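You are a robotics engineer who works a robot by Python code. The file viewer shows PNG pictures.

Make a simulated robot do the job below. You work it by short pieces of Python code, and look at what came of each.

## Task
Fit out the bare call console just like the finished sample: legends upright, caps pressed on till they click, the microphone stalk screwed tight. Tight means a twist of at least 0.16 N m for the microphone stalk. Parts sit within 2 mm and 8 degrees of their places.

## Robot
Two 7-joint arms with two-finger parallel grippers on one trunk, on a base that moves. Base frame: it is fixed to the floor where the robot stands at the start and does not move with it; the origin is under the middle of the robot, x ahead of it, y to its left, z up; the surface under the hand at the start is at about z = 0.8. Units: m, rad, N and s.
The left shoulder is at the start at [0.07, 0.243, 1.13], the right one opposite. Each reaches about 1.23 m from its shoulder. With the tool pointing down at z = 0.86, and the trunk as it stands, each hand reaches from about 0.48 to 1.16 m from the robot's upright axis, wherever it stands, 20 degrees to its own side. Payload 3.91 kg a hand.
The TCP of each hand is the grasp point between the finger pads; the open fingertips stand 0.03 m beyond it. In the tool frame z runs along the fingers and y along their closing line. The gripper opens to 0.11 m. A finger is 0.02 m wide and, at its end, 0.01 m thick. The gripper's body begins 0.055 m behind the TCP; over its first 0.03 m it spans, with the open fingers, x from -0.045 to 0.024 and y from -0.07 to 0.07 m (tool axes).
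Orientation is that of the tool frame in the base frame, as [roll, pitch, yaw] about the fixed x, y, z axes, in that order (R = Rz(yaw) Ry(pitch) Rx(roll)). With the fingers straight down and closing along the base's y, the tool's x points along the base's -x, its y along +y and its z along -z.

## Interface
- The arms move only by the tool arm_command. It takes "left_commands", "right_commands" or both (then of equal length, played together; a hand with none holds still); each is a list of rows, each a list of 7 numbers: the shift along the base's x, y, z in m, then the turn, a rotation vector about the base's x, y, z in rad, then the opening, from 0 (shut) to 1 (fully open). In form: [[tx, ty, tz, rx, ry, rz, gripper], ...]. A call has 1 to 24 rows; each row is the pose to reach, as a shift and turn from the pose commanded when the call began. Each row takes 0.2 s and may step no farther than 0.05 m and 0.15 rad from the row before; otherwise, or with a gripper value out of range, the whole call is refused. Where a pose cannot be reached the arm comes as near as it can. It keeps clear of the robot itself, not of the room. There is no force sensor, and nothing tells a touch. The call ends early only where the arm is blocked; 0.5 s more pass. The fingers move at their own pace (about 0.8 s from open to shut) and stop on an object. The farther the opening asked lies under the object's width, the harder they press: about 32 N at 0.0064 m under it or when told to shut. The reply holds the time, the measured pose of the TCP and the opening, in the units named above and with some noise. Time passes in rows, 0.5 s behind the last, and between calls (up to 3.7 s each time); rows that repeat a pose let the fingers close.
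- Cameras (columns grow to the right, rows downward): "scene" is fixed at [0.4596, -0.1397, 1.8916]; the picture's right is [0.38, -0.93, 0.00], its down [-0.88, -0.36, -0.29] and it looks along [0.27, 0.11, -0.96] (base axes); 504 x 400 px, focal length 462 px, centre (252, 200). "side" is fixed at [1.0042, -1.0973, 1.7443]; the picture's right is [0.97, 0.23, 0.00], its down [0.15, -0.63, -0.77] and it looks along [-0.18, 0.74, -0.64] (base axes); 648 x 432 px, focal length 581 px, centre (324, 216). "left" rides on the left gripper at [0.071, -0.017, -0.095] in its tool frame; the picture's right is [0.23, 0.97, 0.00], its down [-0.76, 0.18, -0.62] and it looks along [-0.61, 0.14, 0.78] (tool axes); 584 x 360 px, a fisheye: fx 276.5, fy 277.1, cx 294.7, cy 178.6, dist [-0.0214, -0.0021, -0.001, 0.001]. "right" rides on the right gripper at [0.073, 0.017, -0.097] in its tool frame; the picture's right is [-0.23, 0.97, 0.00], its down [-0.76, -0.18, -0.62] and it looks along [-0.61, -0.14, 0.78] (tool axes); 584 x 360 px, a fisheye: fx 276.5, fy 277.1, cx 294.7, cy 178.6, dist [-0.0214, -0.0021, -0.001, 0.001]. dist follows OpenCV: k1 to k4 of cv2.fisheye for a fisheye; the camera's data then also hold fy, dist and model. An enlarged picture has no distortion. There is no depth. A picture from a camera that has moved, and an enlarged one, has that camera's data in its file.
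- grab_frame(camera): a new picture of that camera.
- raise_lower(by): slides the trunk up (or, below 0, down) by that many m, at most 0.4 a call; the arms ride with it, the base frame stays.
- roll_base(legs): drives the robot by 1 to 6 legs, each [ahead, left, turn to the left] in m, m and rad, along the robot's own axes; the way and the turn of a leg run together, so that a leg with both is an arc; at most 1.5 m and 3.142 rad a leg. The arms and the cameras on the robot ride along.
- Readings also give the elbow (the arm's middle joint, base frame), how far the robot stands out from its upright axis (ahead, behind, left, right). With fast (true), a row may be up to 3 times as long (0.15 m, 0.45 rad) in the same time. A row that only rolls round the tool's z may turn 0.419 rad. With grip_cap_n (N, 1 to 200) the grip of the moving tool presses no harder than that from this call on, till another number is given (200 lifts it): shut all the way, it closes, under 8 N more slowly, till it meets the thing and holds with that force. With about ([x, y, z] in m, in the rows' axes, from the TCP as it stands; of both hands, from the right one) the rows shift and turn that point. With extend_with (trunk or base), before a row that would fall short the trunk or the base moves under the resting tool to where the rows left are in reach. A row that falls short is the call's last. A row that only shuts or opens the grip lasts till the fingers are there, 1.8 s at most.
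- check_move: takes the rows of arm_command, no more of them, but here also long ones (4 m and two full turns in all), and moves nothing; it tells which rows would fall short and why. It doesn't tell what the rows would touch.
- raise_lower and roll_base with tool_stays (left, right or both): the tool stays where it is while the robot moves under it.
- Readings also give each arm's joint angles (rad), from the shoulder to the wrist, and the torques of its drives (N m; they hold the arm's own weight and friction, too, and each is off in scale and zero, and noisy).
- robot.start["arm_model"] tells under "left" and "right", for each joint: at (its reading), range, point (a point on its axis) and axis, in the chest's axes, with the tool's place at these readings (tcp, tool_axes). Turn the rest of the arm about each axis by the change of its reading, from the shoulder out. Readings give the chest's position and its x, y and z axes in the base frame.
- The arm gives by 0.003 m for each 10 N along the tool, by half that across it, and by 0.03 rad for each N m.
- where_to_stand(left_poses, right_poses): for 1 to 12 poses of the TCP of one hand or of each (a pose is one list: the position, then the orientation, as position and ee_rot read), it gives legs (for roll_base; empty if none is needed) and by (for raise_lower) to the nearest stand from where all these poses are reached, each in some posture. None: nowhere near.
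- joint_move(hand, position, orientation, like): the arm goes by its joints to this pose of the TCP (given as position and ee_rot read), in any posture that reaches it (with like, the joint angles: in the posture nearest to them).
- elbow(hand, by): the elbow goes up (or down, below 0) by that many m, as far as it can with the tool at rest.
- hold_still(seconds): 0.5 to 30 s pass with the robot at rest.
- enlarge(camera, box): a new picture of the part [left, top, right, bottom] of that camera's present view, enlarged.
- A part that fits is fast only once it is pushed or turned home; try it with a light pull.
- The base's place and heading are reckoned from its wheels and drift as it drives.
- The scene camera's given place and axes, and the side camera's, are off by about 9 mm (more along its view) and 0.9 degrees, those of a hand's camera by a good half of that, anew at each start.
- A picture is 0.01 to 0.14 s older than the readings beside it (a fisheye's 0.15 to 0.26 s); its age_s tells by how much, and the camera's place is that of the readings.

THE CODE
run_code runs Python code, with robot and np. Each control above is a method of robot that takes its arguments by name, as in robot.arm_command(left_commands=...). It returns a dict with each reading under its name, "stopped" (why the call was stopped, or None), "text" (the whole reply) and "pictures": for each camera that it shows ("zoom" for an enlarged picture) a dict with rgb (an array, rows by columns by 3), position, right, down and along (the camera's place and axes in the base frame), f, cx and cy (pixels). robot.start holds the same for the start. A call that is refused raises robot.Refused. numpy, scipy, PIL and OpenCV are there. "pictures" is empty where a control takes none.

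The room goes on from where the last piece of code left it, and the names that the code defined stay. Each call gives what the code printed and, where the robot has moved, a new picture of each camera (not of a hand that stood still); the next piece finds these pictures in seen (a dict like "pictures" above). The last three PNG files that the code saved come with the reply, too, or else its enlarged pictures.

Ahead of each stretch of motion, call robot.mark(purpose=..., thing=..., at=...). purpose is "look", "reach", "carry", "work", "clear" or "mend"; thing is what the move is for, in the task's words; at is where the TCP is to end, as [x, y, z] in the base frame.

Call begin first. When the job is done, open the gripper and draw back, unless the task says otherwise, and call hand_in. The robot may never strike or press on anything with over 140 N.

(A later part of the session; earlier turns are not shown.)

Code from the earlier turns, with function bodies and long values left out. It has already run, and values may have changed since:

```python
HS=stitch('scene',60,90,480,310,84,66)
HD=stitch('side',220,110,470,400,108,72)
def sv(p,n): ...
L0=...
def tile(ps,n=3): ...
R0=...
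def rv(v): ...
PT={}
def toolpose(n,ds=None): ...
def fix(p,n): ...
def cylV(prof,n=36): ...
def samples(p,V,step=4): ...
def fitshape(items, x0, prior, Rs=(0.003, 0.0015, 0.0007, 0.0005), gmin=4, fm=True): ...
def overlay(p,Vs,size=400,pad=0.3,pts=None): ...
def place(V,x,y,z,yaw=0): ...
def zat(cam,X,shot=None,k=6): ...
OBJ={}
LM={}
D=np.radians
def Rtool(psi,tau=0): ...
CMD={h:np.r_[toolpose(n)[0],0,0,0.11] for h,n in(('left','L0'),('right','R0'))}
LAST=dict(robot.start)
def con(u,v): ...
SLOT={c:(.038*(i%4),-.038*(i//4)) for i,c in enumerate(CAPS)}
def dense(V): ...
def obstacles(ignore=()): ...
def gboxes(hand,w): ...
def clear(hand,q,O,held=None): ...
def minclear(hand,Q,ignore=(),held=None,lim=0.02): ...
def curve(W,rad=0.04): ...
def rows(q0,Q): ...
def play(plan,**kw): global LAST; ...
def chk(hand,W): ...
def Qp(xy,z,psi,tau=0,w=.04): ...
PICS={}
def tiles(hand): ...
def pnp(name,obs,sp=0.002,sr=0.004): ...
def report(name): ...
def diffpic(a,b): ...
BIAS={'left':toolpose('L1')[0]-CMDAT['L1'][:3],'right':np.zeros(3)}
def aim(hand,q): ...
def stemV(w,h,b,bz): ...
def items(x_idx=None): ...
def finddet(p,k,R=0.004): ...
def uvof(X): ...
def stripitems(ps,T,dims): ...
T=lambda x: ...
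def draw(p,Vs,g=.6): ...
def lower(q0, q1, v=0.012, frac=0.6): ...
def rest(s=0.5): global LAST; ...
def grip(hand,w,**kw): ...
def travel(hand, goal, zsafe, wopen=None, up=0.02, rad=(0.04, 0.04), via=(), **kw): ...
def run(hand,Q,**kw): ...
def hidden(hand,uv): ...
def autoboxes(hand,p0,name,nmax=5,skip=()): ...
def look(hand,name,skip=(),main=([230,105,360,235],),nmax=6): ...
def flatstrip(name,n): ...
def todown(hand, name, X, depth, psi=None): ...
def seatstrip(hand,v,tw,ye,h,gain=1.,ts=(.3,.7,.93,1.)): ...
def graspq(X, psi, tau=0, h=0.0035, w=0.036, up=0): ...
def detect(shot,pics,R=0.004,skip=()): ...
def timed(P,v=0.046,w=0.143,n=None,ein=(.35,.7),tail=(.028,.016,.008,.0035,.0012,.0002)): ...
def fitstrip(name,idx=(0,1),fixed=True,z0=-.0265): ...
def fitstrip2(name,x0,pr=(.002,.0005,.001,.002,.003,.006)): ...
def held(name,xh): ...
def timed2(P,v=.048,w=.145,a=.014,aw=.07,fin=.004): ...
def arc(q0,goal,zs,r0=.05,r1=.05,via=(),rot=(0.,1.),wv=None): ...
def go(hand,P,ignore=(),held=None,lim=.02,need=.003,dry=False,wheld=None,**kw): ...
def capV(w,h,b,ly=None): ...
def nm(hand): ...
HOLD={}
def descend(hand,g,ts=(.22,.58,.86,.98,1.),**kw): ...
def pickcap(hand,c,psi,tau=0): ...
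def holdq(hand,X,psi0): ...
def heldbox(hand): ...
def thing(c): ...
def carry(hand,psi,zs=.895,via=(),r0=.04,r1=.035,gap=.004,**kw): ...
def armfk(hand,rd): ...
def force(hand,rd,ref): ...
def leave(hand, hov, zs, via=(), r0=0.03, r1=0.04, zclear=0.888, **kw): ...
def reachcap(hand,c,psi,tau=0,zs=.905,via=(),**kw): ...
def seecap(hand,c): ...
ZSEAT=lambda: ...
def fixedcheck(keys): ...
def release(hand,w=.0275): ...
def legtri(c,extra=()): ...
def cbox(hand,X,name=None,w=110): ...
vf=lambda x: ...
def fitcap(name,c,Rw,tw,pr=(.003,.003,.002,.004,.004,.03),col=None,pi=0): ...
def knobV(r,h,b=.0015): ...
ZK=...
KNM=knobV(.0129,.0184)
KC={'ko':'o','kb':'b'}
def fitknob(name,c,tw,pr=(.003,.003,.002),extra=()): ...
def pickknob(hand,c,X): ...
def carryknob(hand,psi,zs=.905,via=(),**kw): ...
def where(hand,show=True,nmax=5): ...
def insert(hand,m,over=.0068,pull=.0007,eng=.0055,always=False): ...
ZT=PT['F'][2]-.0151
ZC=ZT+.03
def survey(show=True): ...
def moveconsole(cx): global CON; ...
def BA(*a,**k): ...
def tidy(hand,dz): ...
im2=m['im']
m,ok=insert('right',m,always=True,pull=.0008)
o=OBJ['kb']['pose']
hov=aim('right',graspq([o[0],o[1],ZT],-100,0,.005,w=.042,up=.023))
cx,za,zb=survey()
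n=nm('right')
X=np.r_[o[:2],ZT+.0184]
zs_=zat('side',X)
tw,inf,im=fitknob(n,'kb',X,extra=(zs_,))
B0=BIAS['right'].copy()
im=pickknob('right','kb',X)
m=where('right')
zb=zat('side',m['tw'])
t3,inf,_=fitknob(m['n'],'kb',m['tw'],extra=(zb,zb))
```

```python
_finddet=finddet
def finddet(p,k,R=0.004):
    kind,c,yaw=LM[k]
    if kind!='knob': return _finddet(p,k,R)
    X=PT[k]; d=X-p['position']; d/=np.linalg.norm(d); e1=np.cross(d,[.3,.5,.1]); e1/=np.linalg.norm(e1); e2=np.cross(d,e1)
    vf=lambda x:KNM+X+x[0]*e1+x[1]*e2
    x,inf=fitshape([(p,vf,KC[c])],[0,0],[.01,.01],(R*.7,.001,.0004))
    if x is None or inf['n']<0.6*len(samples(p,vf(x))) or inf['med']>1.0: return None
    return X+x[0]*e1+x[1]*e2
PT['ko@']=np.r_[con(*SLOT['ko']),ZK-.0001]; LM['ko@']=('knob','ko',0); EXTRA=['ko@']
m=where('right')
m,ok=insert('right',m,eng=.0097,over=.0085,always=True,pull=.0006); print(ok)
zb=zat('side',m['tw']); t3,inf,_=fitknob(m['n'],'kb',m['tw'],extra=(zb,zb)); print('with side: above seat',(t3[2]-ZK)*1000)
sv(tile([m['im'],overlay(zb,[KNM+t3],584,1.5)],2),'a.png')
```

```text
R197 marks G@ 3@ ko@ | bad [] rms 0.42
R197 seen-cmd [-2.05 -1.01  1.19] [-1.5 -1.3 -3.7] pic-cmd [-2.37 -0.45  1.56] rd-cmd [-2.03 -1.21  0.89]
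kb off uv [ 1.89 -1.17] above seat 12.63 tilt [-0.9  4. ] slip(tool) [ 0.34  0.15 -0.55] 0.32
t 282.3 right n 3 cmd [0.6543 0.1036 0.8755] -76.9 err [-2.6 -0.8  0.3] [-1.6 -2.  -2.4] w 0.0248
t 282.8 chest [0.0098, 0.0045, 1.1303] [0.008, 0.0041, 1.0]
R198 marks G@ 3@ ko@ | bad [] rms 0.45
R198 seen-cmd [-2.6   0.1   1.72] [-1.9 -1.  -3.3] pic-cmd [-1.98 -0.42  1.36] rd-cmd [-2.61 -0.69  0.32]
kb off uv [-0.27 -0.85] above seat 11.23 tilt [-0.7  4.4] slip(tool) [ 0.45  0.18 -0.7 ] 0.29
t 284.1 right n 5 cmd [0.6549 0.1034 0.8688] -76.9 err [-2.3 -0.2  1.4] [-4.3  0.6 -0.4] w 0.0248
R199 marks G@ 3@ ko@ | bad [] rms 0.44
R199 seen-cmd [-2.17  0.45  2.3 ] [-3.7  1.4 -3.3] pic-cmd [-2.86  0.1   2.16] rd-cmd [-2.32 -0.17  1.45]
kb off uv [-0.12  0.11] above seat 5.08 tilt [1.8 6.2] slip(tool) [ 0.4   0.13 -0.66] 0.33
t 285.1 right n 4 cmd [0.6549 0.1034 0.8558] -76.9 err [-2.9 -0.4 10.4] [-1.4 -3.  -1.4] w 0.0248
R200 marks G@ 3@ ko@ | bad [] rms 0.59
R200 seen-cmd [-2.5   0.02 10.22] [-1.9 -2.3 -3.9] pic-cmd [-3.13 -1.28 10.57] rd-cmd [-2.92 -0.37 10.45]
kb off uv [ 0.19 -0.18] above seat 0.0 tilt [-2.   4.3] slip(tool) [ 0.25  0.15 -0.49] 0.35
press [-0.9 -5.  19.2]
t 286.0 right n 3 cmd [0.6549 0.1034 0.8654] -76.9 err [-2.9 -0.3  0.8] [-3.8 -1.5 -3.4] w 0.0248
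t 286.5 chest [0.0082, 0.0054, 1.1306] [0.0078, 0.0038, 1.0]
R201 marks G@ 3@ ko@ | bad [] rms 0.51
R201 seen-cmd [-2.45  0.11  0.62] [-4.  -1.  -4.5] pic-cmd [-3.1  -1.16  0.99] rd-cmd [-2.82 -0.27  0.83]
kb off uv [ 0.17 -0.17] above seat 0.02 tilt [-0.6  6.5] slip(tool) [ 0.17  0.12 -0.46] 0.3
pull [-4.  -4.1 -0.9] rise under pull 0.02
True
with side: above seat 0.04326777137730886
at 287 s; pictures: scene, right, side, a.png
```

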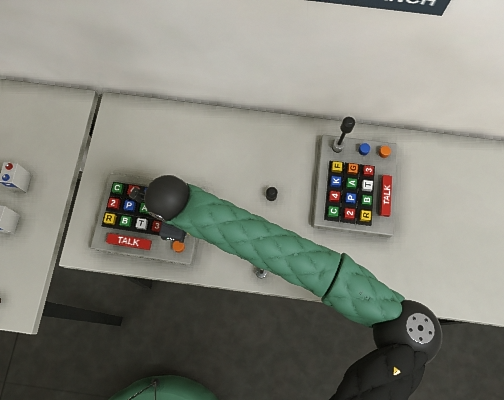

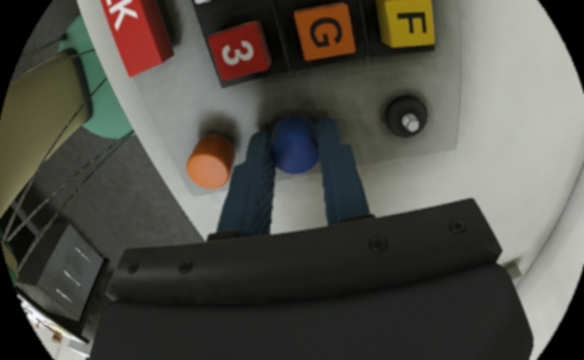

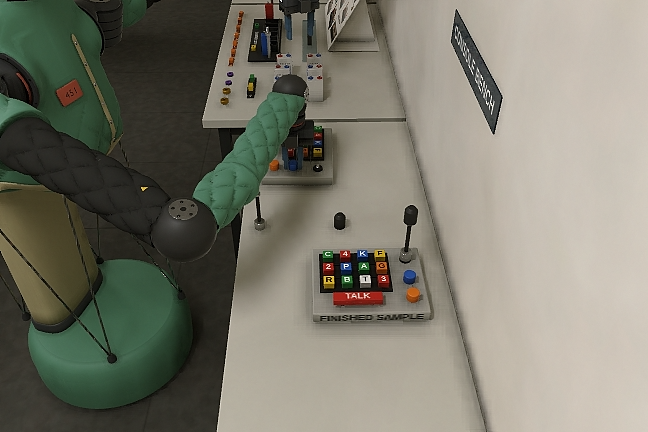

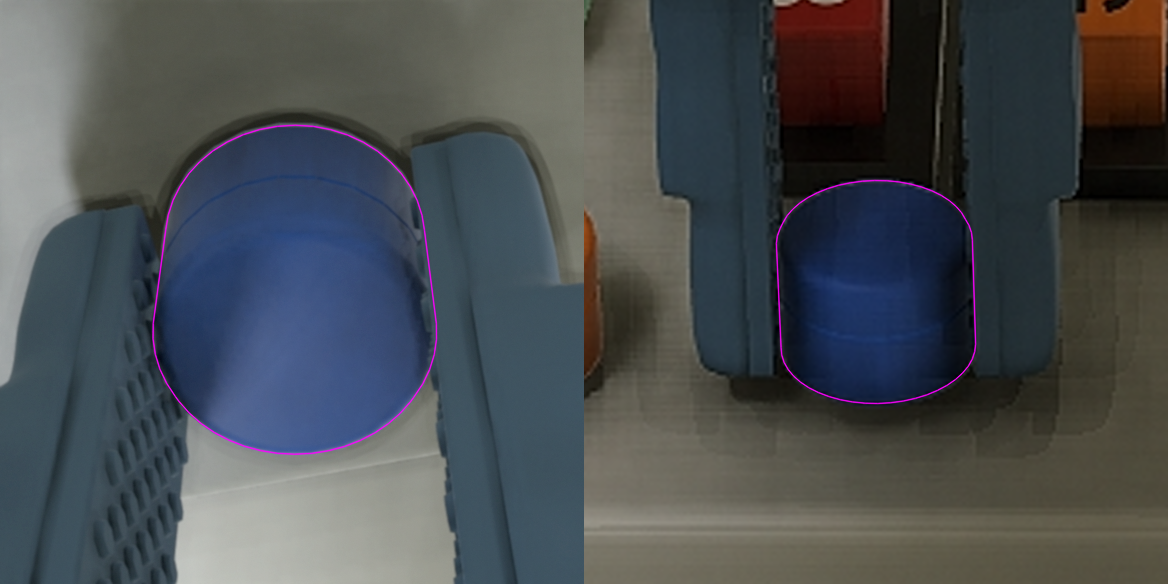

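```python
release('right',.032); OBJ['kb']['pose']=np.r_[con(*SLOT['kb']),ZK-.0185,0]; PT['kb@']=np.r_[con(*SLOT['kb']),ZK]; LM['kb@']=('knob','kb',0); EXTRA.append('kb@')
def rodV(r=.0045,z0=.021,z1=.101): return cylV([(r,z0),(r,z1)],48)
def fitrod(ps,x0,pr,r=.0045,z0=.021,zmax=.085,Rs=(.003,.0015,.0007,.0004)):
    T=lambda x:(rv([x[3],x[4],0]),x[:3]); vf=lambda x:rodV(r,z0)@T(x)[0].T+x[:3]
    x,inf=fitshape([(p,vf,'k',lambda X:X[:,2]-x0[2]<zmax) for p in ps],x0,pr,Rs,gmin=3); return x,inf,vf(x)
hs,hd=fix(HS,'scene'),fix(HD,'side')
vf=lambda x:place(rodV(x[3],x[2]),x[0],x[1],ZT)
x,inf=fitshape([(p,vf,'k',lambda X:X[:,2]<ZT+.07) for p in(hs,hd,fix(L0[5],'L0'),fix(R0[3],'R0'))],[*PT['stalktop'][:2],.021,.0045],[.004,.004,.004,.002],(.002,.001,.0005),fm=False); print(x,inf['n'],inf['med'],PT['stalktop'])
SX=x.copy(); OBJ['stalk']['pose']=np.r_[x[:2],ZT,0]
print(chk('right',[Qp(x[:2],1.0,-20),Qp(x[:2],.905,-20),Qp(con(*SLOT['stalk']),.97,70),Qp(con(*SLOT['stalk']),.94,70),Qp(con(*SLOT['stalk']),.94,-262)]))
hov=aim('right',Qp(x[:2],ZT+.115+.03+.012,-15,0,.036))
robot.mark(purpose='reach',thing='microphone stalk',at=[float(x[0]),float(x[1]),float(ZT+.108)])
leave('right',hov,.985,r0=.06,r1=.04,lim=.05)
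za,zb=zat('scene',np.r_[x[:2],ZT+.05]),zat('side',np.r_[x[:2],ZT+.05])
n=nm('right'); look('right',n,main=[cbox('right',np.r_[x[:2],ZT+.07],w=100)],nmax=4); p=fix(PICS[n][0],n)
Vs=[place(V,x[0],x[1],ZT) for V in(rodV(SX[3],SX[2]),cylV([(.013,0),(.013,.021)],48),cylV([(.008,.101),(.008,.106)],48),cylV([(.004,.106),(.004,.114),(.003,.115)],48))]
sv(tile([draw(p,Vs,.8),overlay(za,Vs,584),overlay(zb,Vs,584)],3),'a.png')
```

```text
t 287.3 right n 1 cmd [0.6549 0.1034 0.8654] -76.9 err [-0.9  0.6  0.4] [-4.3  0.7 -3.4] w 0.0316
[ 0.6248 -0.1051  0.02    0.0043] 153 0.25 [ 0.6247 -0.1047  0.9133]
right hand would fall short: row 7 (row 7: joint 7 at its end (1 is at the shoulder); short by 0.001 m and 0.436 rad; another posture of the arm reaches the last pose; with extend_with the robot looks for a place from which the rows are in reach)
rows 15 {} {'F': (40.2, 'finger', 0), 'G': (34.9, 'finger', 0), '3': (35.0, 'finger', 0), 'st1': (33.6, 'tip', 0), 'st2': (27.9, 'tip', 0), 'st3': (27.7, 'tip', 0), 'ko': (10.8, 'finger', 0), 'kb': (2.0, 'tip', 0), 'console': (7.8, 'tip', 0), 'posts': (7.0, 'tip', 0), 'stalk': (18.5, 'tip', 52)}
t 291.0 right n 15 cmd [ 0.6261 -0.1061  0.9546] -15.0 err [-1.4 -0.1  1.2] [-4.4  1.2  4.2] w 0.036
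R202 marks F@ G@ 3@ ko@ kb@ | bad [] rms 0.51
R202 seen-cmd [-1.05 -0.63  2.32] [-3.7  1.   3.2] pic-cmd [0.24 0.89 3.43] rd-cmd [-1.4  -0.06  1.24]
at 291 s; pictures: scene, right, side, a.png
```

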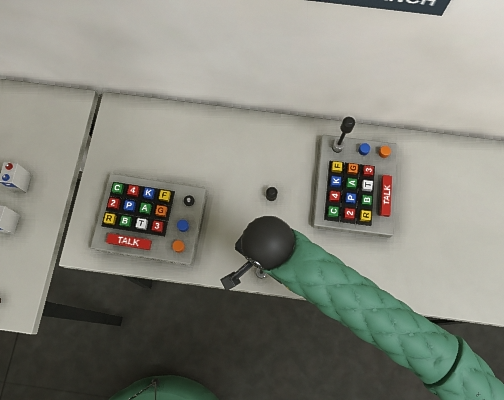

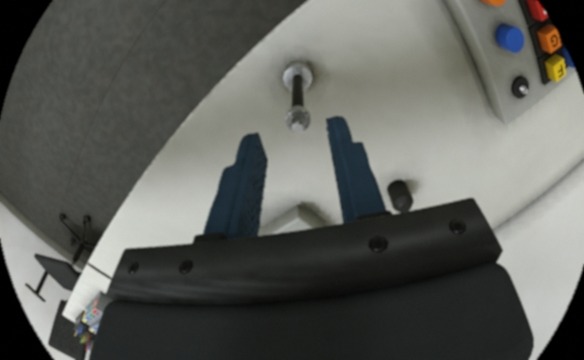

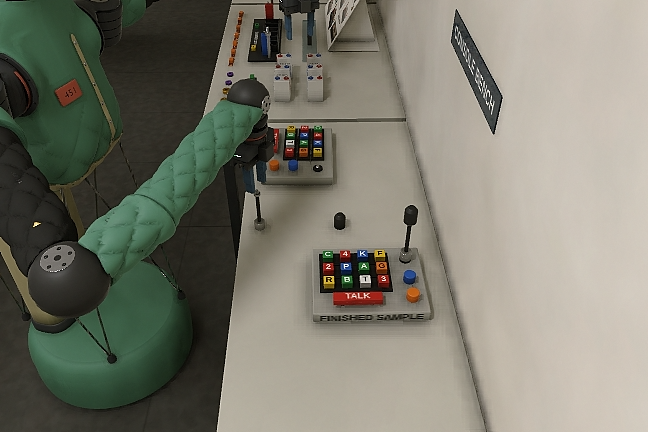

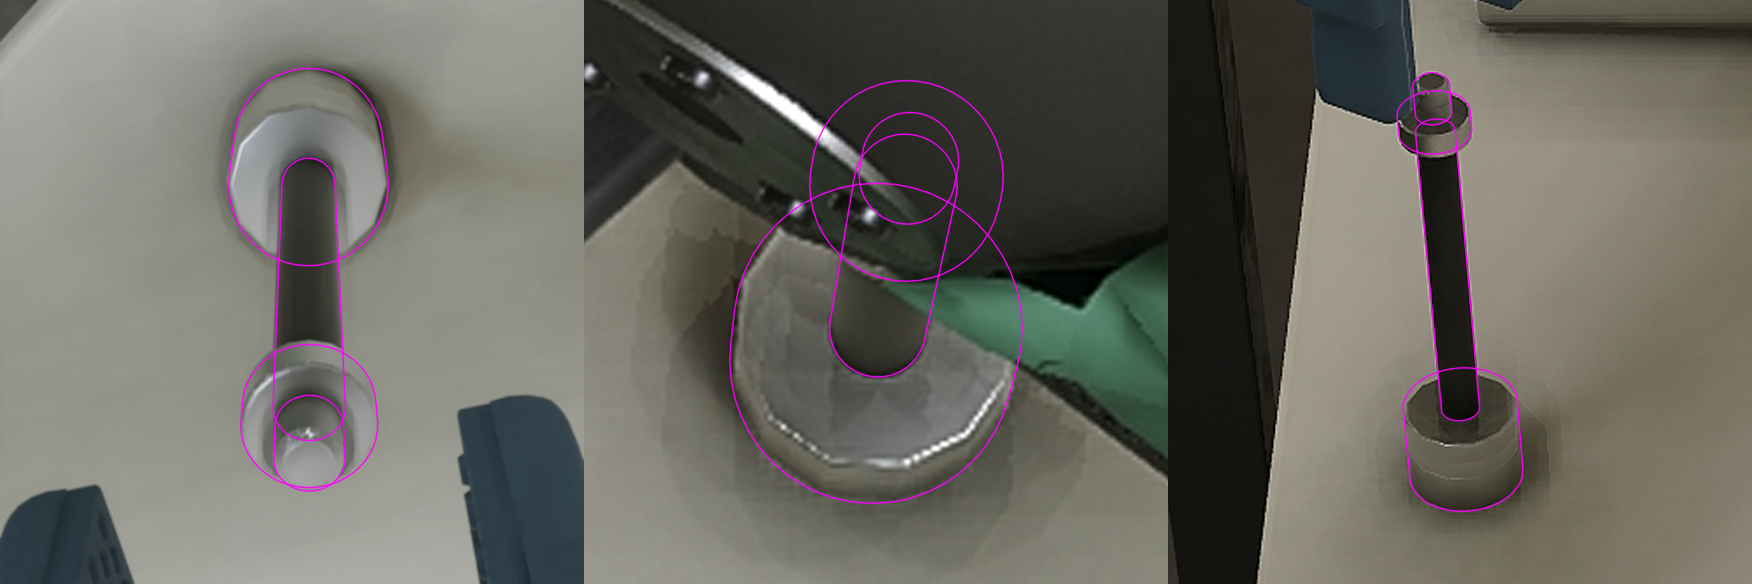

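```python
g=Qp(SX[:2],ZT+.1075,-15,0,.036); g[:3]-=[-.0012,0.0002,.002]
descend('right',g,ts=(.12,.35,.62,.85,.97,1.)); rest(.5)
def stalkparts(x): 
    R=rv([x[3],x[4],0]); return [V@R.T+x[:3] for V in(rodV(.0043,.020,.100),cylV([(.0128,0),(.0128,.020)],48),cylV([(.008,.100),(.008,.105)],48),cylV([(.004,.105),(.004,.113),(.003,.114)],48))]
def seestalk(x0,pr=(.003,.003,.002,.02,.02),use=('side',),nmax=5,zoomat=.06):
    n=nm('right'); X=np.array(x0[:3])+[0,0,zoomat]; look('right',n,main=[cbox('right',X,w=120)],nmax=nmax); p=fix(PICS[n][0],n)
    fx=[zat(c,X) for c in use]
    x,inf,_=fitrod([p]+fx,x0,pr,.0043,.020,zmax=.075); t,R=toolpose(n); top=x[:3]+rv([x[3],x[4],0])[:,2]*.1025
    print('nut',x[:3],'tilt',x[3:]*1000,inf['n'],inf['med'],'| in tool: collar',(top-t)@R*1000,'nut',(x[:3]-t)@R*1000)
    Vs=stalkparts(x); sv(tile([draw(p,Vs,.8)]+[overlay(q,Vs,584) for q in fx],1+len(fx)),'a.png'); return x,n
x,n=seestalk([*SX[:2],ZT,0,0],(.002,.002,.0003,.002,.002))
for a in(80,90,100): print(a,chk('right',[Qp(SX[:2],.96,-15),Qp(con(*SLOT['stalk']),.97,a),Qp(con(*SLOT['stalk']),.94,a),Qp(con(*SLOT['stalk']),.94,-230)]))
```

```text
t 292.4 right n 6 cmd [ 0.626  -0.1053  0.9051] -15.0 err [-0.4 -0.8  2.6] [-2.   2.6  4.2] w 0.036
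t 292.9 chest [0.008, 0.003, 1.1328] [0.0074, 0.0024, 1.0]
R203 no marks
R203 seen-cmd [-0.7   0.42  2.96] [-2.6  0.7  4.5] pic-cmd [-0.99  1.69  3.18] rd-cmd [-0.4  -0.86  2.74]
nut [ 0.6247 -0.1048  0.8023] tilt [-0.3339  0.1392] 161 0.47 | in tool: collar [0.6473 0.0491 3.222 ] nut [  0.6484   0.288  105.7217]
80 right hand would fall short: row 2, 3, 6 (row 2: joint 7 at its end (1 is at the shoulder); short by 0.018 m and 0.122 rad; another posture of the arm reaches the last pose; with extend_with the robot looks for a place from which the rows are in reach)
90 right hand would fall short: row 2, 3, 4, 6 (row 2: joint 7 at its end (1 is at the shoulder); short by 0.039 m and 0.279 rad; another posture of the arm reaches the last pose; with extend_with the robot looks for a place from which the rows are in reach)
100 right hand would fall short: row 2, 3, 4, 6 (row 2: joint 7 at its end (1 is at the shoulder); short by 0.056 m and 0.454 rad; another posture of the arm reaches the last pose; with extend_with the robot looks for a place from which the rows are in reach)
at 293 s; pictures: scene, right, side, a.png
```

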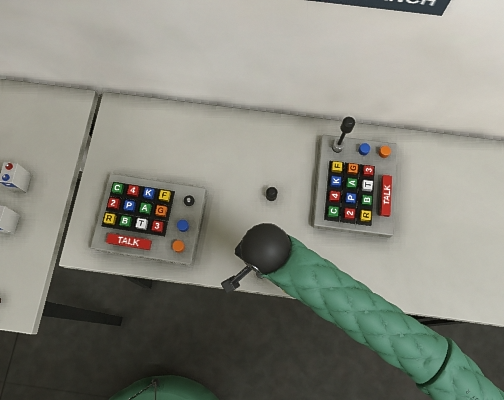

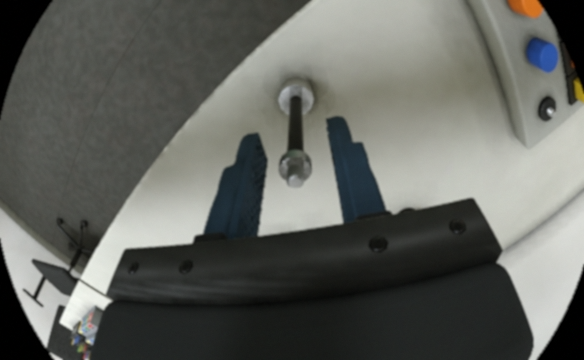

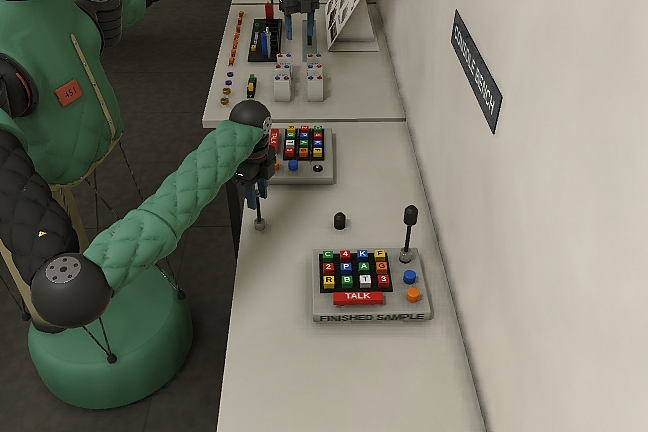

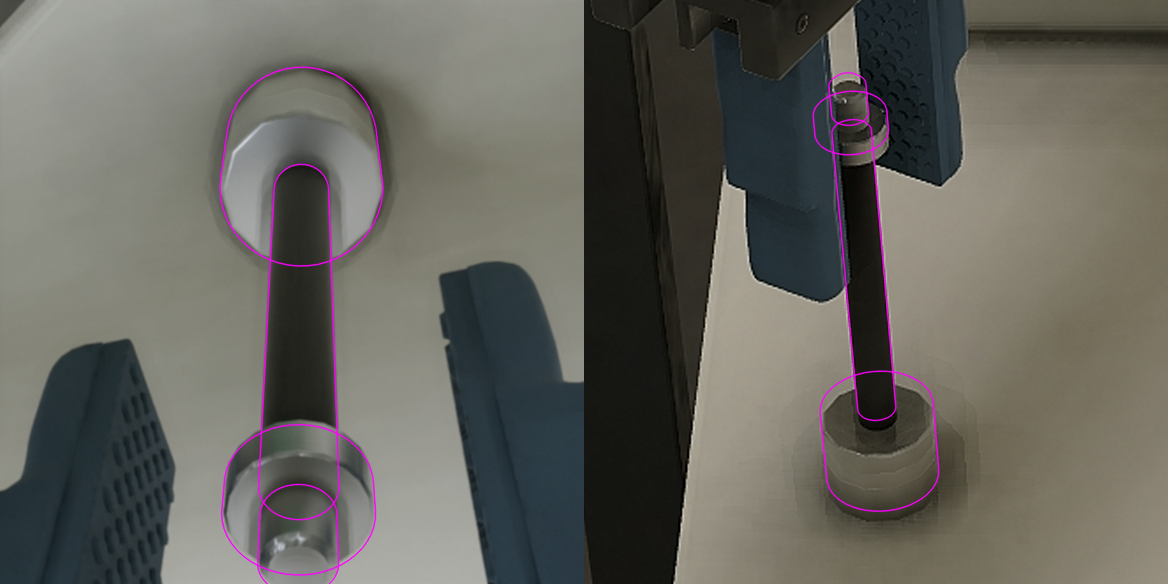

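```python
w=grip('right',.007); assert .013<w<.018,w
def seestalk(x0,pr=(.003,.003,.002,.02,.02),use=('side',),nmax=5,zoomat=.06,wt=3):
    n=nm('right'); X=np.array(x0[:3])+[0,0,zoomat]; look('right',n,main=[cbox('right',X,w=120)],nmax=nmax); p=fix(PICS[n][0],n)
    fx=[zat(c,X) for c in use]
    x,inf,_=fitrod([p]+fx*wt,x0,pr,.0043,.020,zmax=.065,Rs=(.004,.002,.001,.0005)); t,R=toolpose(n); top=x[:3]+rv([x[3],x[4],0])[:,2]*.1025
    print('nut',x[:3],'tilt',x[3:]*1000,inf['n'],inf['med'],'| in tool: collar',(top-t)@R*1000,'nut',(x[:3]-t)@R*1000)
    print('   off uv',(uvof(x)-SLOT['stalk'])*1000,'nut above seat',(x[2]-ZC-.006)*1000)
    Vs=stalkparts(x); sv(tile([draw(p,Vs,.8)]+[overlay(q,Vs,584) for q in fx],1+len(fx)),'a.png'); return x,n
x,n=seestalk([*SX[:2],ZT,0,0],(.002,.002,.00005,.01,.01))
t,R=toolpose(n); NUT=(x[:3]-t)@R
```

```text
t 293.5 right n 1 cmd [ 0.626  -0.1053  0.9051] -15.0 err [ 0.1 -1.3  2.5] [-3.9  3.1  4.2] w 0.015
R204 no marks
R204 seen-cmd [-0.04 -0.22  2.64] [-3.3  2.2  4. ] pic-cmd [-0.18  0.83  2.74] rd-cmd [ 0.1  -1.26  2.54]
nut [ 0.6248 -0.105   0.7996] tilt [ 0.4847 -2.4922] 239 0.45 | in tool: collar [1.492  0.1954 5.6427] nut [  1.1243   0.6926 108.1409]
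   off uv [ 197.4046 -138.8098] nut above seat -36.00302765033147
at 294 s; pictures: scene, right, side, a.png
```

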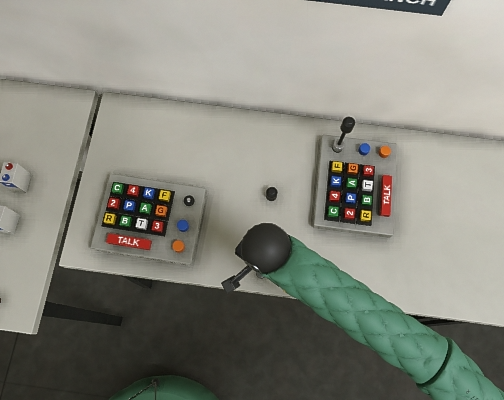

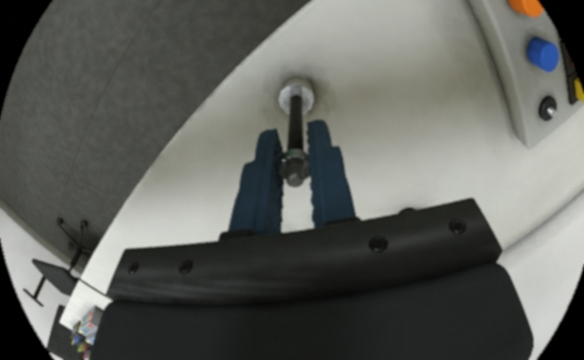

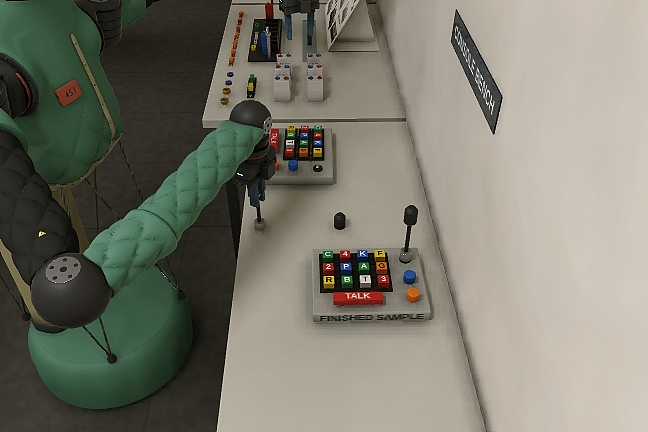

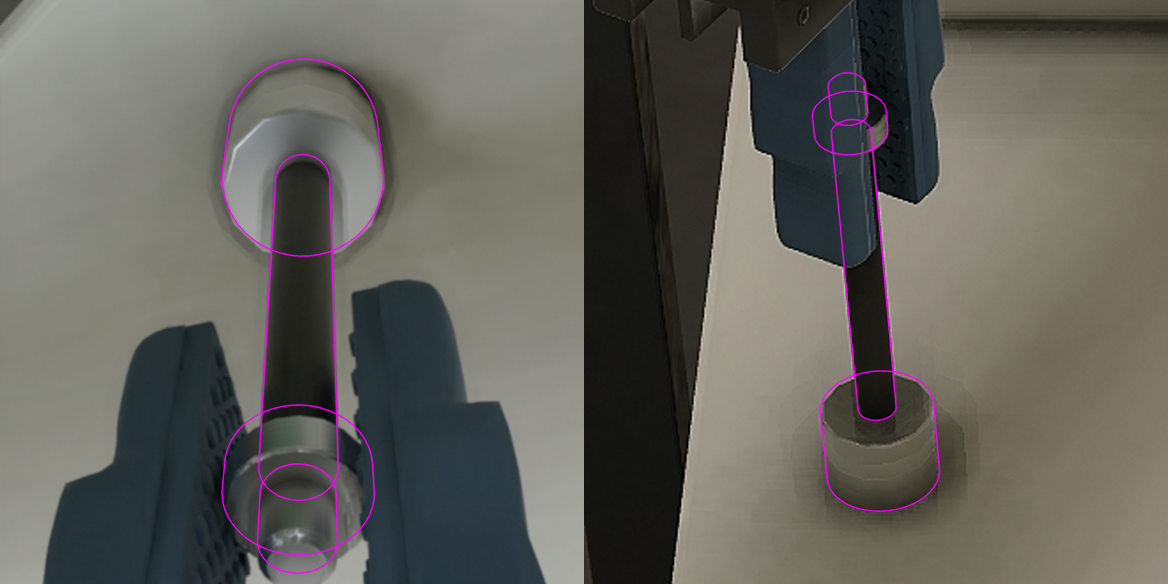

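```python
NUT=np.array([0,.0003,.108]); q=CMD['right'].copy(); q[3]=D(66); q[:3]=np.r_[con(*SLOT['stalk']),ZC+.0133+.005]-Rtool(q[3])@NUT
BIAS['right']=np.array([-.0016,.0004,.0016]); hov=aim('right',q); HOLD['right']={'c':'stalk'}
robot.mark(purpose='carry',thing='microphone stalk',at=(hov[:3]-[0,0,.011]).tolist())
go('right',arc(CMD['right'],hov,.985,.04,.025),ignore=('stalk',),held=(-.013,.013,-.013,.013,0,.108),wheld=.016,lim=.04); rest(.6)
x,n=seestalk([*con(*SLOT['stalk']),ZC+.0183,0,0],(.003,.003,.002,.01,.01)); print(LAST['right_elbow'],LAST['right_joint angles'],LAST['right_joint torques'])
```

```text
rows 17 {} {'kb': (34.3, 'held', 46), 'posts': (5.7, 'held', 49), 'F': (28.1, 'held', 45), 'st1': (23.6, 'held', 49), 'console': (18.3, 'held', 49), 'st3': (29.8, 'held', 49), 'G': (38.3, 'held', 45)}
t 297.3 right n 17 cmd [0.7176 0.118  0.9543] 66.0 err [-1.2  1.1  0.6] [-4.2 -2.1 -2.3] w 0.0156
t 297.9 chest [0.0091, 0.0047, 1.1281] [0.0083, 0.0043, 1.0]
R205 marks F@ 2@ 4@ T@ C@ B@ TALK@ P@ G@ K@ R@ A@ 3@ kb@ | bad [] rms 0.65
R205 seen-cmd [-1.56  1.7   1.22] [-2.8 -1.8 -3.9] pic-cmd [-1.59  2.05  2.3 ] rd-cmd [-1.13  0.95  0.84]
nut [0.7156 0.1196 0.8476] tilt [2.6938 3.4488] 243 0.28 | in tool: collar [0.4076 0.0039 5.4169] nut [  0.1117   0.7248 107.914 ]
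   off uv [-1.0823  0.0436] nut above seat 12.004613769192046
[0.5962, -0.3714, 1.0922] [1.496, 0.304, -1.436, 1.733, -1.634, 1.689, -2.871] [57.03, -0.57, 18.12, 0.53, -0.05, 0.32, 0.0]
at 298 s; pictures: scene, right, side, a.png
```

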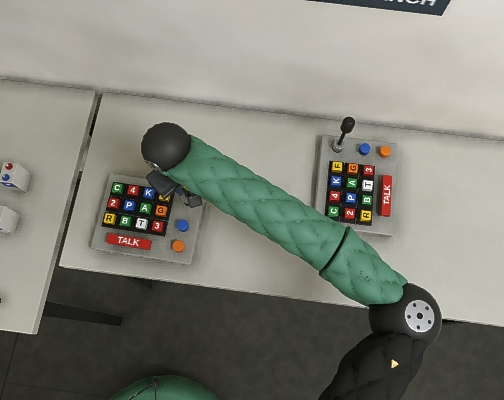

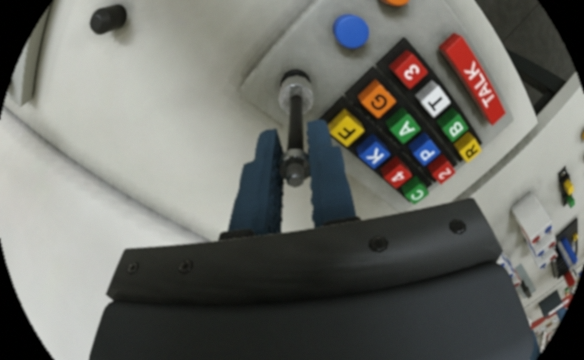

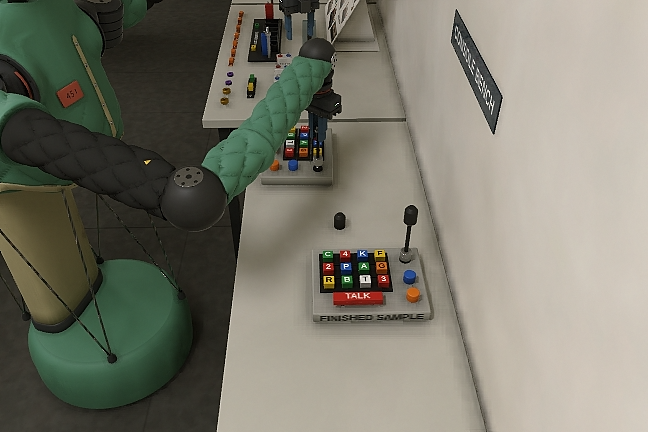

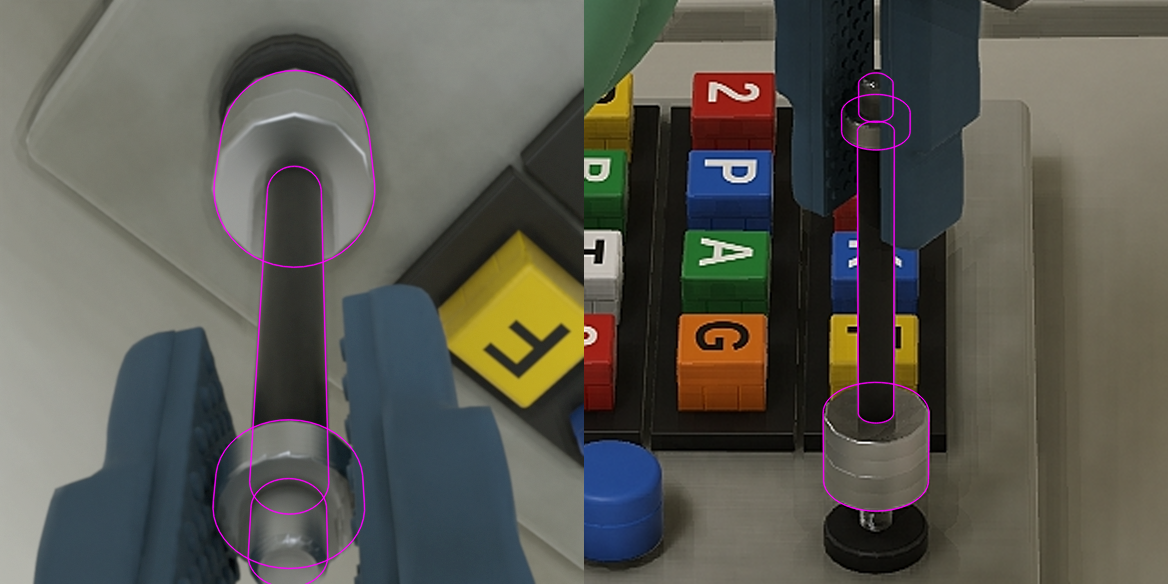

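```python
t,R=toolpose(n); NUT=(x[:3]-t)@R; COLLAR=(x[:3]+rv([x[3],x[4],0])[:,2]*.1025-t)@R
q=CMD['right'].copy(); q[:2]+=.45*(con(*SLOT['stalk'])-x[:2]); q[2]-=x[2]-(ZC+.006+.0083)
robot.mark(purpose='carry',thing='microphone stalk',at=(q[:3]-[0,0,.007]).tolist())
descend('right',q,ts=(.4,.85,1.)); rest(.5)
x,n=seestalk([*con(*SLOT['stalk']),ZC+.0143,.002,.002],(.003,.003,.002,.01,.01)); REF=dict(LAST)
if np.linalg.norm(con(*SLOT['stalk'])-x[:2])<.0015:
    q=CMD['right'].copy(); q[:2]+=.8*(con(*SLOT['stalk'])-x[:2]); q[2]-=x[2]-(ZC+.006+.002)
    descend('right',q,ts=(.1,.3,.6,.85,1.)); rest(.5); print(force('right',LAST,REF),LAST['right_joint torques'])
    x,n=seestalk([*con(*SLOT['stalk']),ZC+.0095,.002,.002],(.003,.003,.003,.01,.01))
```

```text
t 298.8 right n 3 cmd [0.7177 0.1176 0.9506] 66.0 err [-0.3 -0.1  1.2] [-4.2 -2.1 -2.3] w 0.0156
t 299.3 chest [0.0091, 0.0047, 1.1281] [0.0083, 0.0043, 1.0]
R206 marks F@ 2@ 4@ T@ B@ TALK@ P@ G@ K@ R@ A@ 3@ kb@ | bad [] rms 0.66
R206 seen-cmd [-1.88  0.91  0.92] [-2.6 -2.4 -4.1] pic-cmd [-2.19  1.27  3.17] rd-cmd [-2.62  1.43 -0.46]
nut [0.7154 0.1183 0.8437] tilt [3.4915 2.1418] 242 0.33 | in tool: collar [0.5439 0.0354 5.332 ] nut [  0.1641   0.7154 107.829 ]
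   off uv [ 0.1386 -0.4176] nut above seat 8.08773267625385
t 300.4 right n 5 cmd [0.718  0.1178 0.9445] 66.0 err [-1.5  0.2  3.2] [-2.1  0.3 -1.3] w 0.0156
t 300.9 chest [0.0082, 0.0055, 1.1283] [0.0076, 0.0042, 1.0]
[-4.2 -0.6  1.8] [56.0, 0.05, 18.81, -2.5, -0.83, 0.06, -0.05]
R207 marks F@ 2@ 4@ T@ C@ B@ TALK@ P@ G@ K@ R@ A@ 3@ kb@ | bad [] rms 0.66
R207 seen-cmd [-2.12  1.1   2.83] [-2.2 -0.5  0.7] pic-cmd [-2.05 -0.35  4.39] rd-cmd [-1.42  0.25  3.23]
nut [0.7157 0.1188 0.8389] tilt [ 6.4081 -1.4036] 238 0.42 | in tool: collar [0.7903 0.0671 5.8596] nut [ -0.0541   0.3395 108.3557]
   off uv [-0.2465 -0.0383] nut above seat 3.3804887467204834
at 301 s; pictures: scene, right, side, a.png
```

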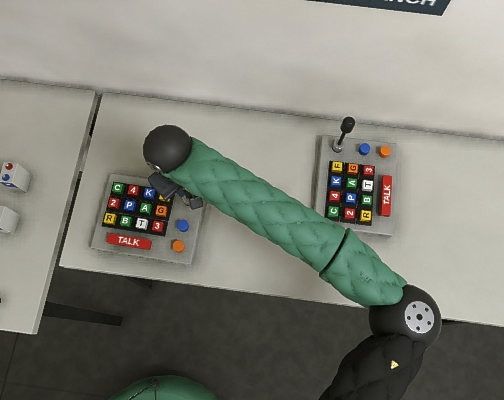

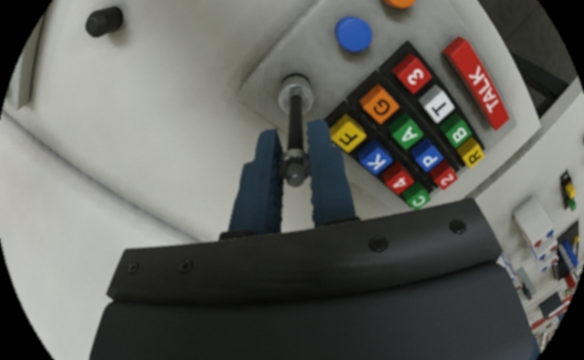

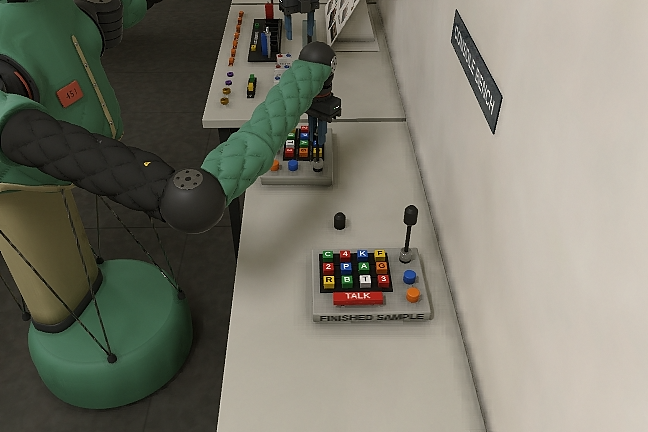

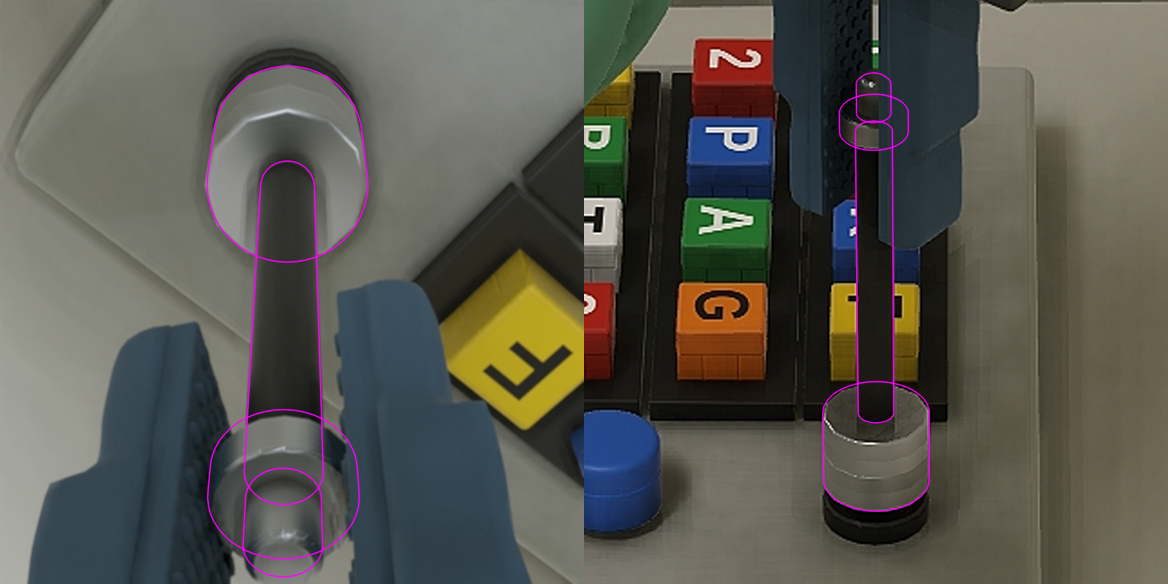

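```python
import inspect
print(x,n)
print(robot.start['arm_model']['right'])
x,n=seestalk(x)
```

```text
[ 0.7157  0.1188  0.8389  0.0064 -0.0014] R207
{'at': [1.44199, 0.98279, -1.01753, 1.88722, -1.50465, 2.01184, -2.2438], 'range': [[-1.15192, 2.96706], [-0.40143, 2.56563], [-2.56563, 2.56563], [0.03491, 2.51327], [-2.86234, 2.86234], [-2.00713, 2.00713], [-3.00197, 3.00197]], 'point': [[0.06, -0.1556, 0.0013], [0.06, -0.2422, 0.0013], [0.1493, -0.3772, -0.0094], [0.3862, -0.6747, -0.0182], [0.5033, -0.5855, 0.0541], [0.6922, -0.3454, 0.202], [0.6931, -0.3454, 0.147]], 'axis': [[0.0, -1.0, 0.0003], [-0.1196, -0.0003, -0.9928], [0.5507, -0.8321, -0.0661], [-0.3323, -0.2912, 0.8971], [0.5564, 0.7075, 0.4357], [-0.7819, 0.6233, -0.0137], [0.0168, -0.0008, -0.9999]], 'slides': [False, False, False, False, False, False, False], 'tcp': [0.6954, -0.3455, 0.0121], 'tool_axes': [[-0.9999, -0.0001, -0.0168], [-0.0001, 1.0, -0.0008], [0.0168, -0.0008, -0.9999]]}
R208 marks F@ 2@ 4@ T@ C@ B@ TALK@ P@ G@ K@ R@ A@ 3@ kb@ | bad [] rms 0.66
R208 seen-cmd [-2.12  1.1   2.83] [-2.2 -0.5  0.7] pic-cmd [-2.05 -0.35  4.39] rd-cmd [-1.42  0.25  3.23]
nut [0.7157 0.1189 0.8389] tilt [ 8.2805 -2.2127] 238 0.42 | in tool: collar [0.9113 0.0719 5.8719] nut [ -0.1424   0.3461 108.3661]
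   off uv [-0.3213  0.0101] nut above seat 3.36955490898872
at 301 s; pictures: a.png
```

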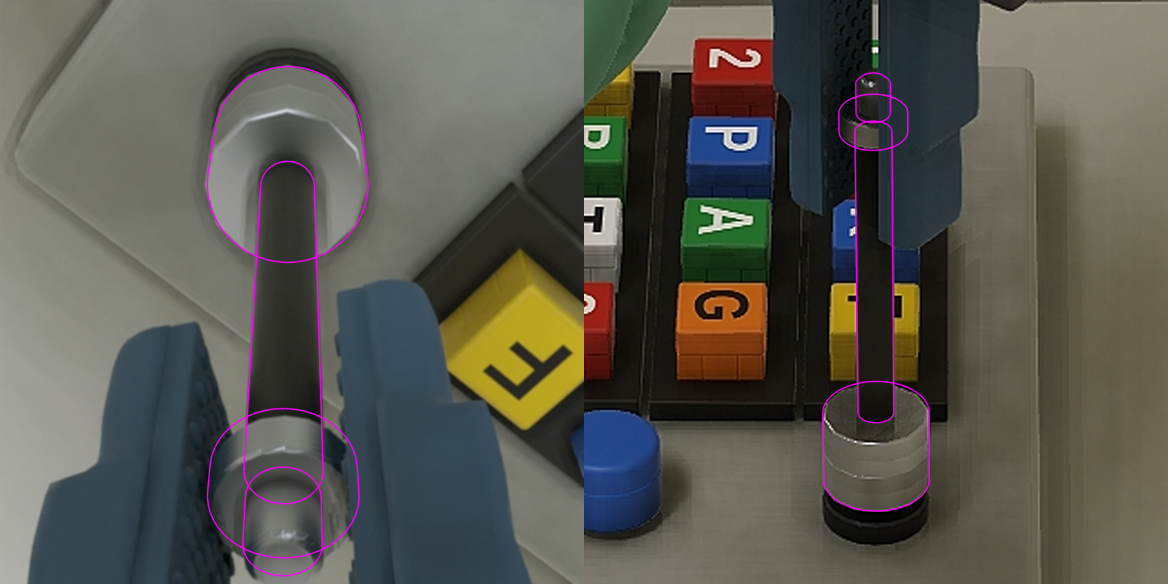

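```python
def screwQ(dpsi,dz,n,dxy=(0,0),q0=None):
    q0=CMD['right'].copy() if q0 is None else q0
    s=np.arange(1,n+1)/n
    Q=np.repeat(q0[None],n,0); Q[:,3]+=D(dpsi)*s; Q[:,2]+=dz*s; Q[:,:2]+=np.array(dxy)*s[:,None]; return Q
for dp,nn in((-100,6),(-170,9)):
    try:
        r=robot.check_move(right_commands=rows(CMD['right'],screwQ(dp,-.001,nn))); print(r['text'][:600])
    except Exception as e: print(e)
Q=screwQ(-330,-.003,22); r=robot.check_move(right_commands=rows(CMD['right'],Q)); print(r['text'][:1200])
```

```text
every row is in reach
every row is in reach
right hand would fall short: row 13, 14, 15, 16, 17, 18, 19, 20, 21, 22 (row 13: joint 7 at its end (1 is at the shoulder); short by 0.001 m and 2.74 rad; another posture of the arm reaches the last pose; with extend_with the robot looks for a place from which the rows are in reach)
at 301 s; pictures: scene, side
```

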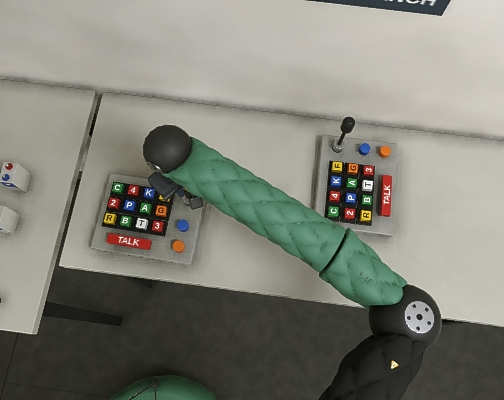

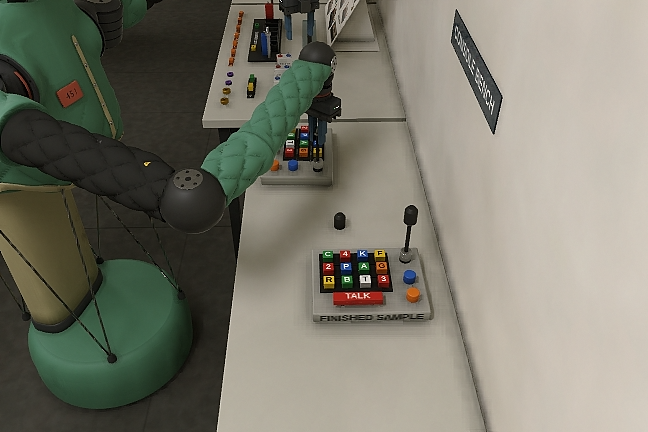

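```python
robot.mark(purpose='work',thing='microphone stalk',at=[0.7165,0.118,0.9445])
TR=[]
def screw(dpsi,dz,n,dxy=(0,0),**kw):
    global x,n_
    j0=LAST['right_joint angles'][6]
    play({'right':screwQ(dpsi,dz,n,dxy)},**kw); rd=LAST
    print('j7',rd['right_joint angles'][6],'tq',rd['right_joint torques'],'force',force('right',rd,REF)); TR.append((CMD['right'].copy(),rd['right_joint torques'],rd['right_ee_rot']))
screw(-100,-.0007,6)
x,n=seestalk(x)
```

```text
t 302.6 right n 6 cmd [0.718  0.1178 0.9438] -34.0 err [-1.3 -0.1  3.5] [-2.4  2.8 -0.2] w 0.0156
j7 -1.134 tq [51.52, -0.98, 16.12, -0.66, -0.63, 0.21, -0.2] force [-1.7 -0.6  6.9]
R209 marks F@ ko@ kb@ | bad [] rms 1.07
R209 seen-cmd [-1.86  0.73  3.57] [-3.3  4.  36.5] pic-cmd [-2.47 -1.06  3.76] rd-cmd [-1.32 -0.05  3.53]
nut [0.7157 0.1189 0.8384] tilt [ 1.5402 -4.4344] 240 0.34 | in tool: collar [ 0.9535 -0.211   6.4913] nut [  0.4942   0.6708 108.9865]
   off uv [-0.3784  0.0015] nut above seat 2.7926316593143206
at 303 s; pictures: scene, right, side, a.png
```

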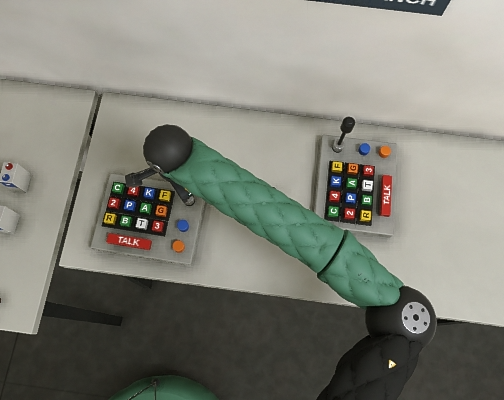

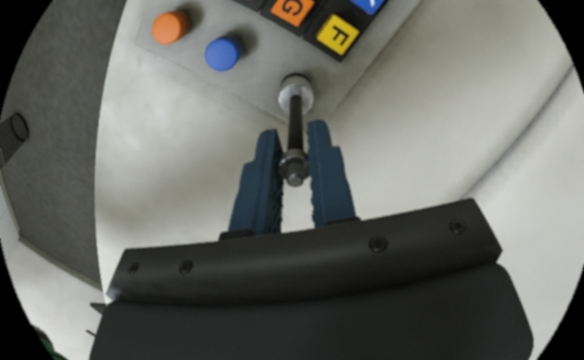

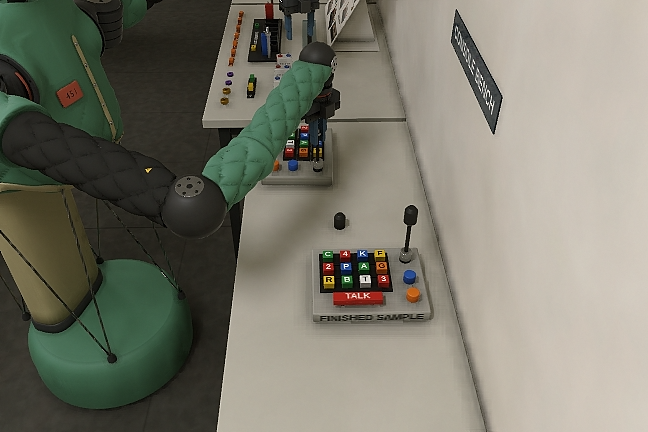

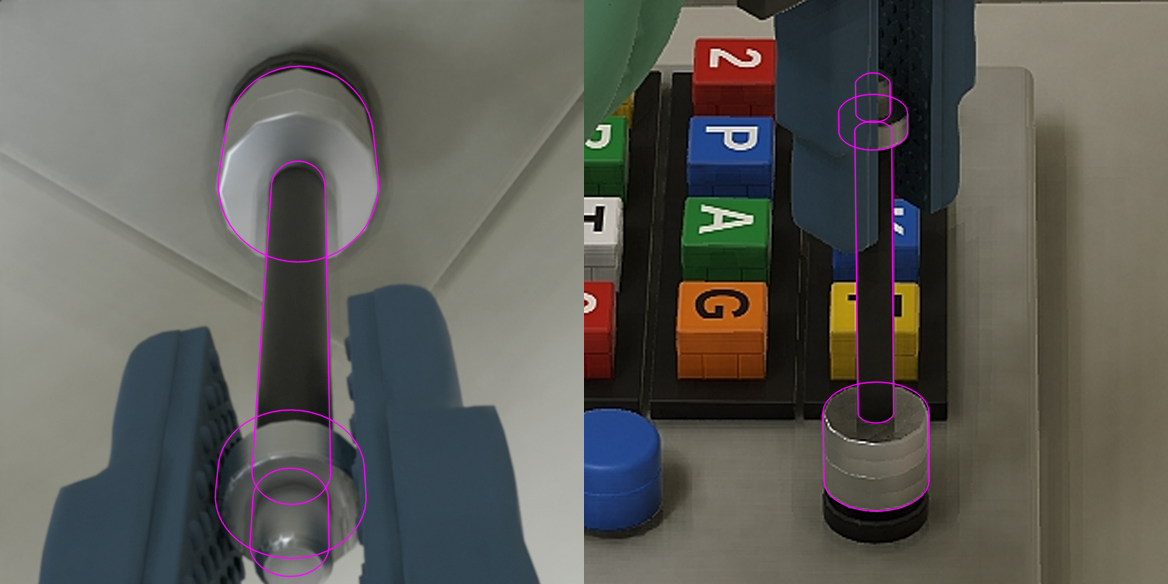

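```python
x,n=seestalk(x); cx,za,zb=survey(False)
```

```text
R210 marks F@ ko@ kb@ | bad [] rms 1.09
R210 seen-cmd [-1.85  0.73  3.56] [-3.3  4.  36.5] pic-cmd [-2.47 -1.06  3.76] rd-cmd [-1.32 -0.05  3.53]
nut [0.7157 0.1189 0.8384] tilt [ 0.3255 -5.0911] 239 0.34 | in tool: collar [ 1.0366 -0.1725  6.4797] nut [  0.4531   0.6402 108.9748]
   off uv [-0.3299  0.0105] nut above seat 2.7966541981709945
console shift mm [ 0.6403 -0.6074] deg -0.23100836156389654 rms 0.08207467385249924
at 303 s; pictures: a.png
```

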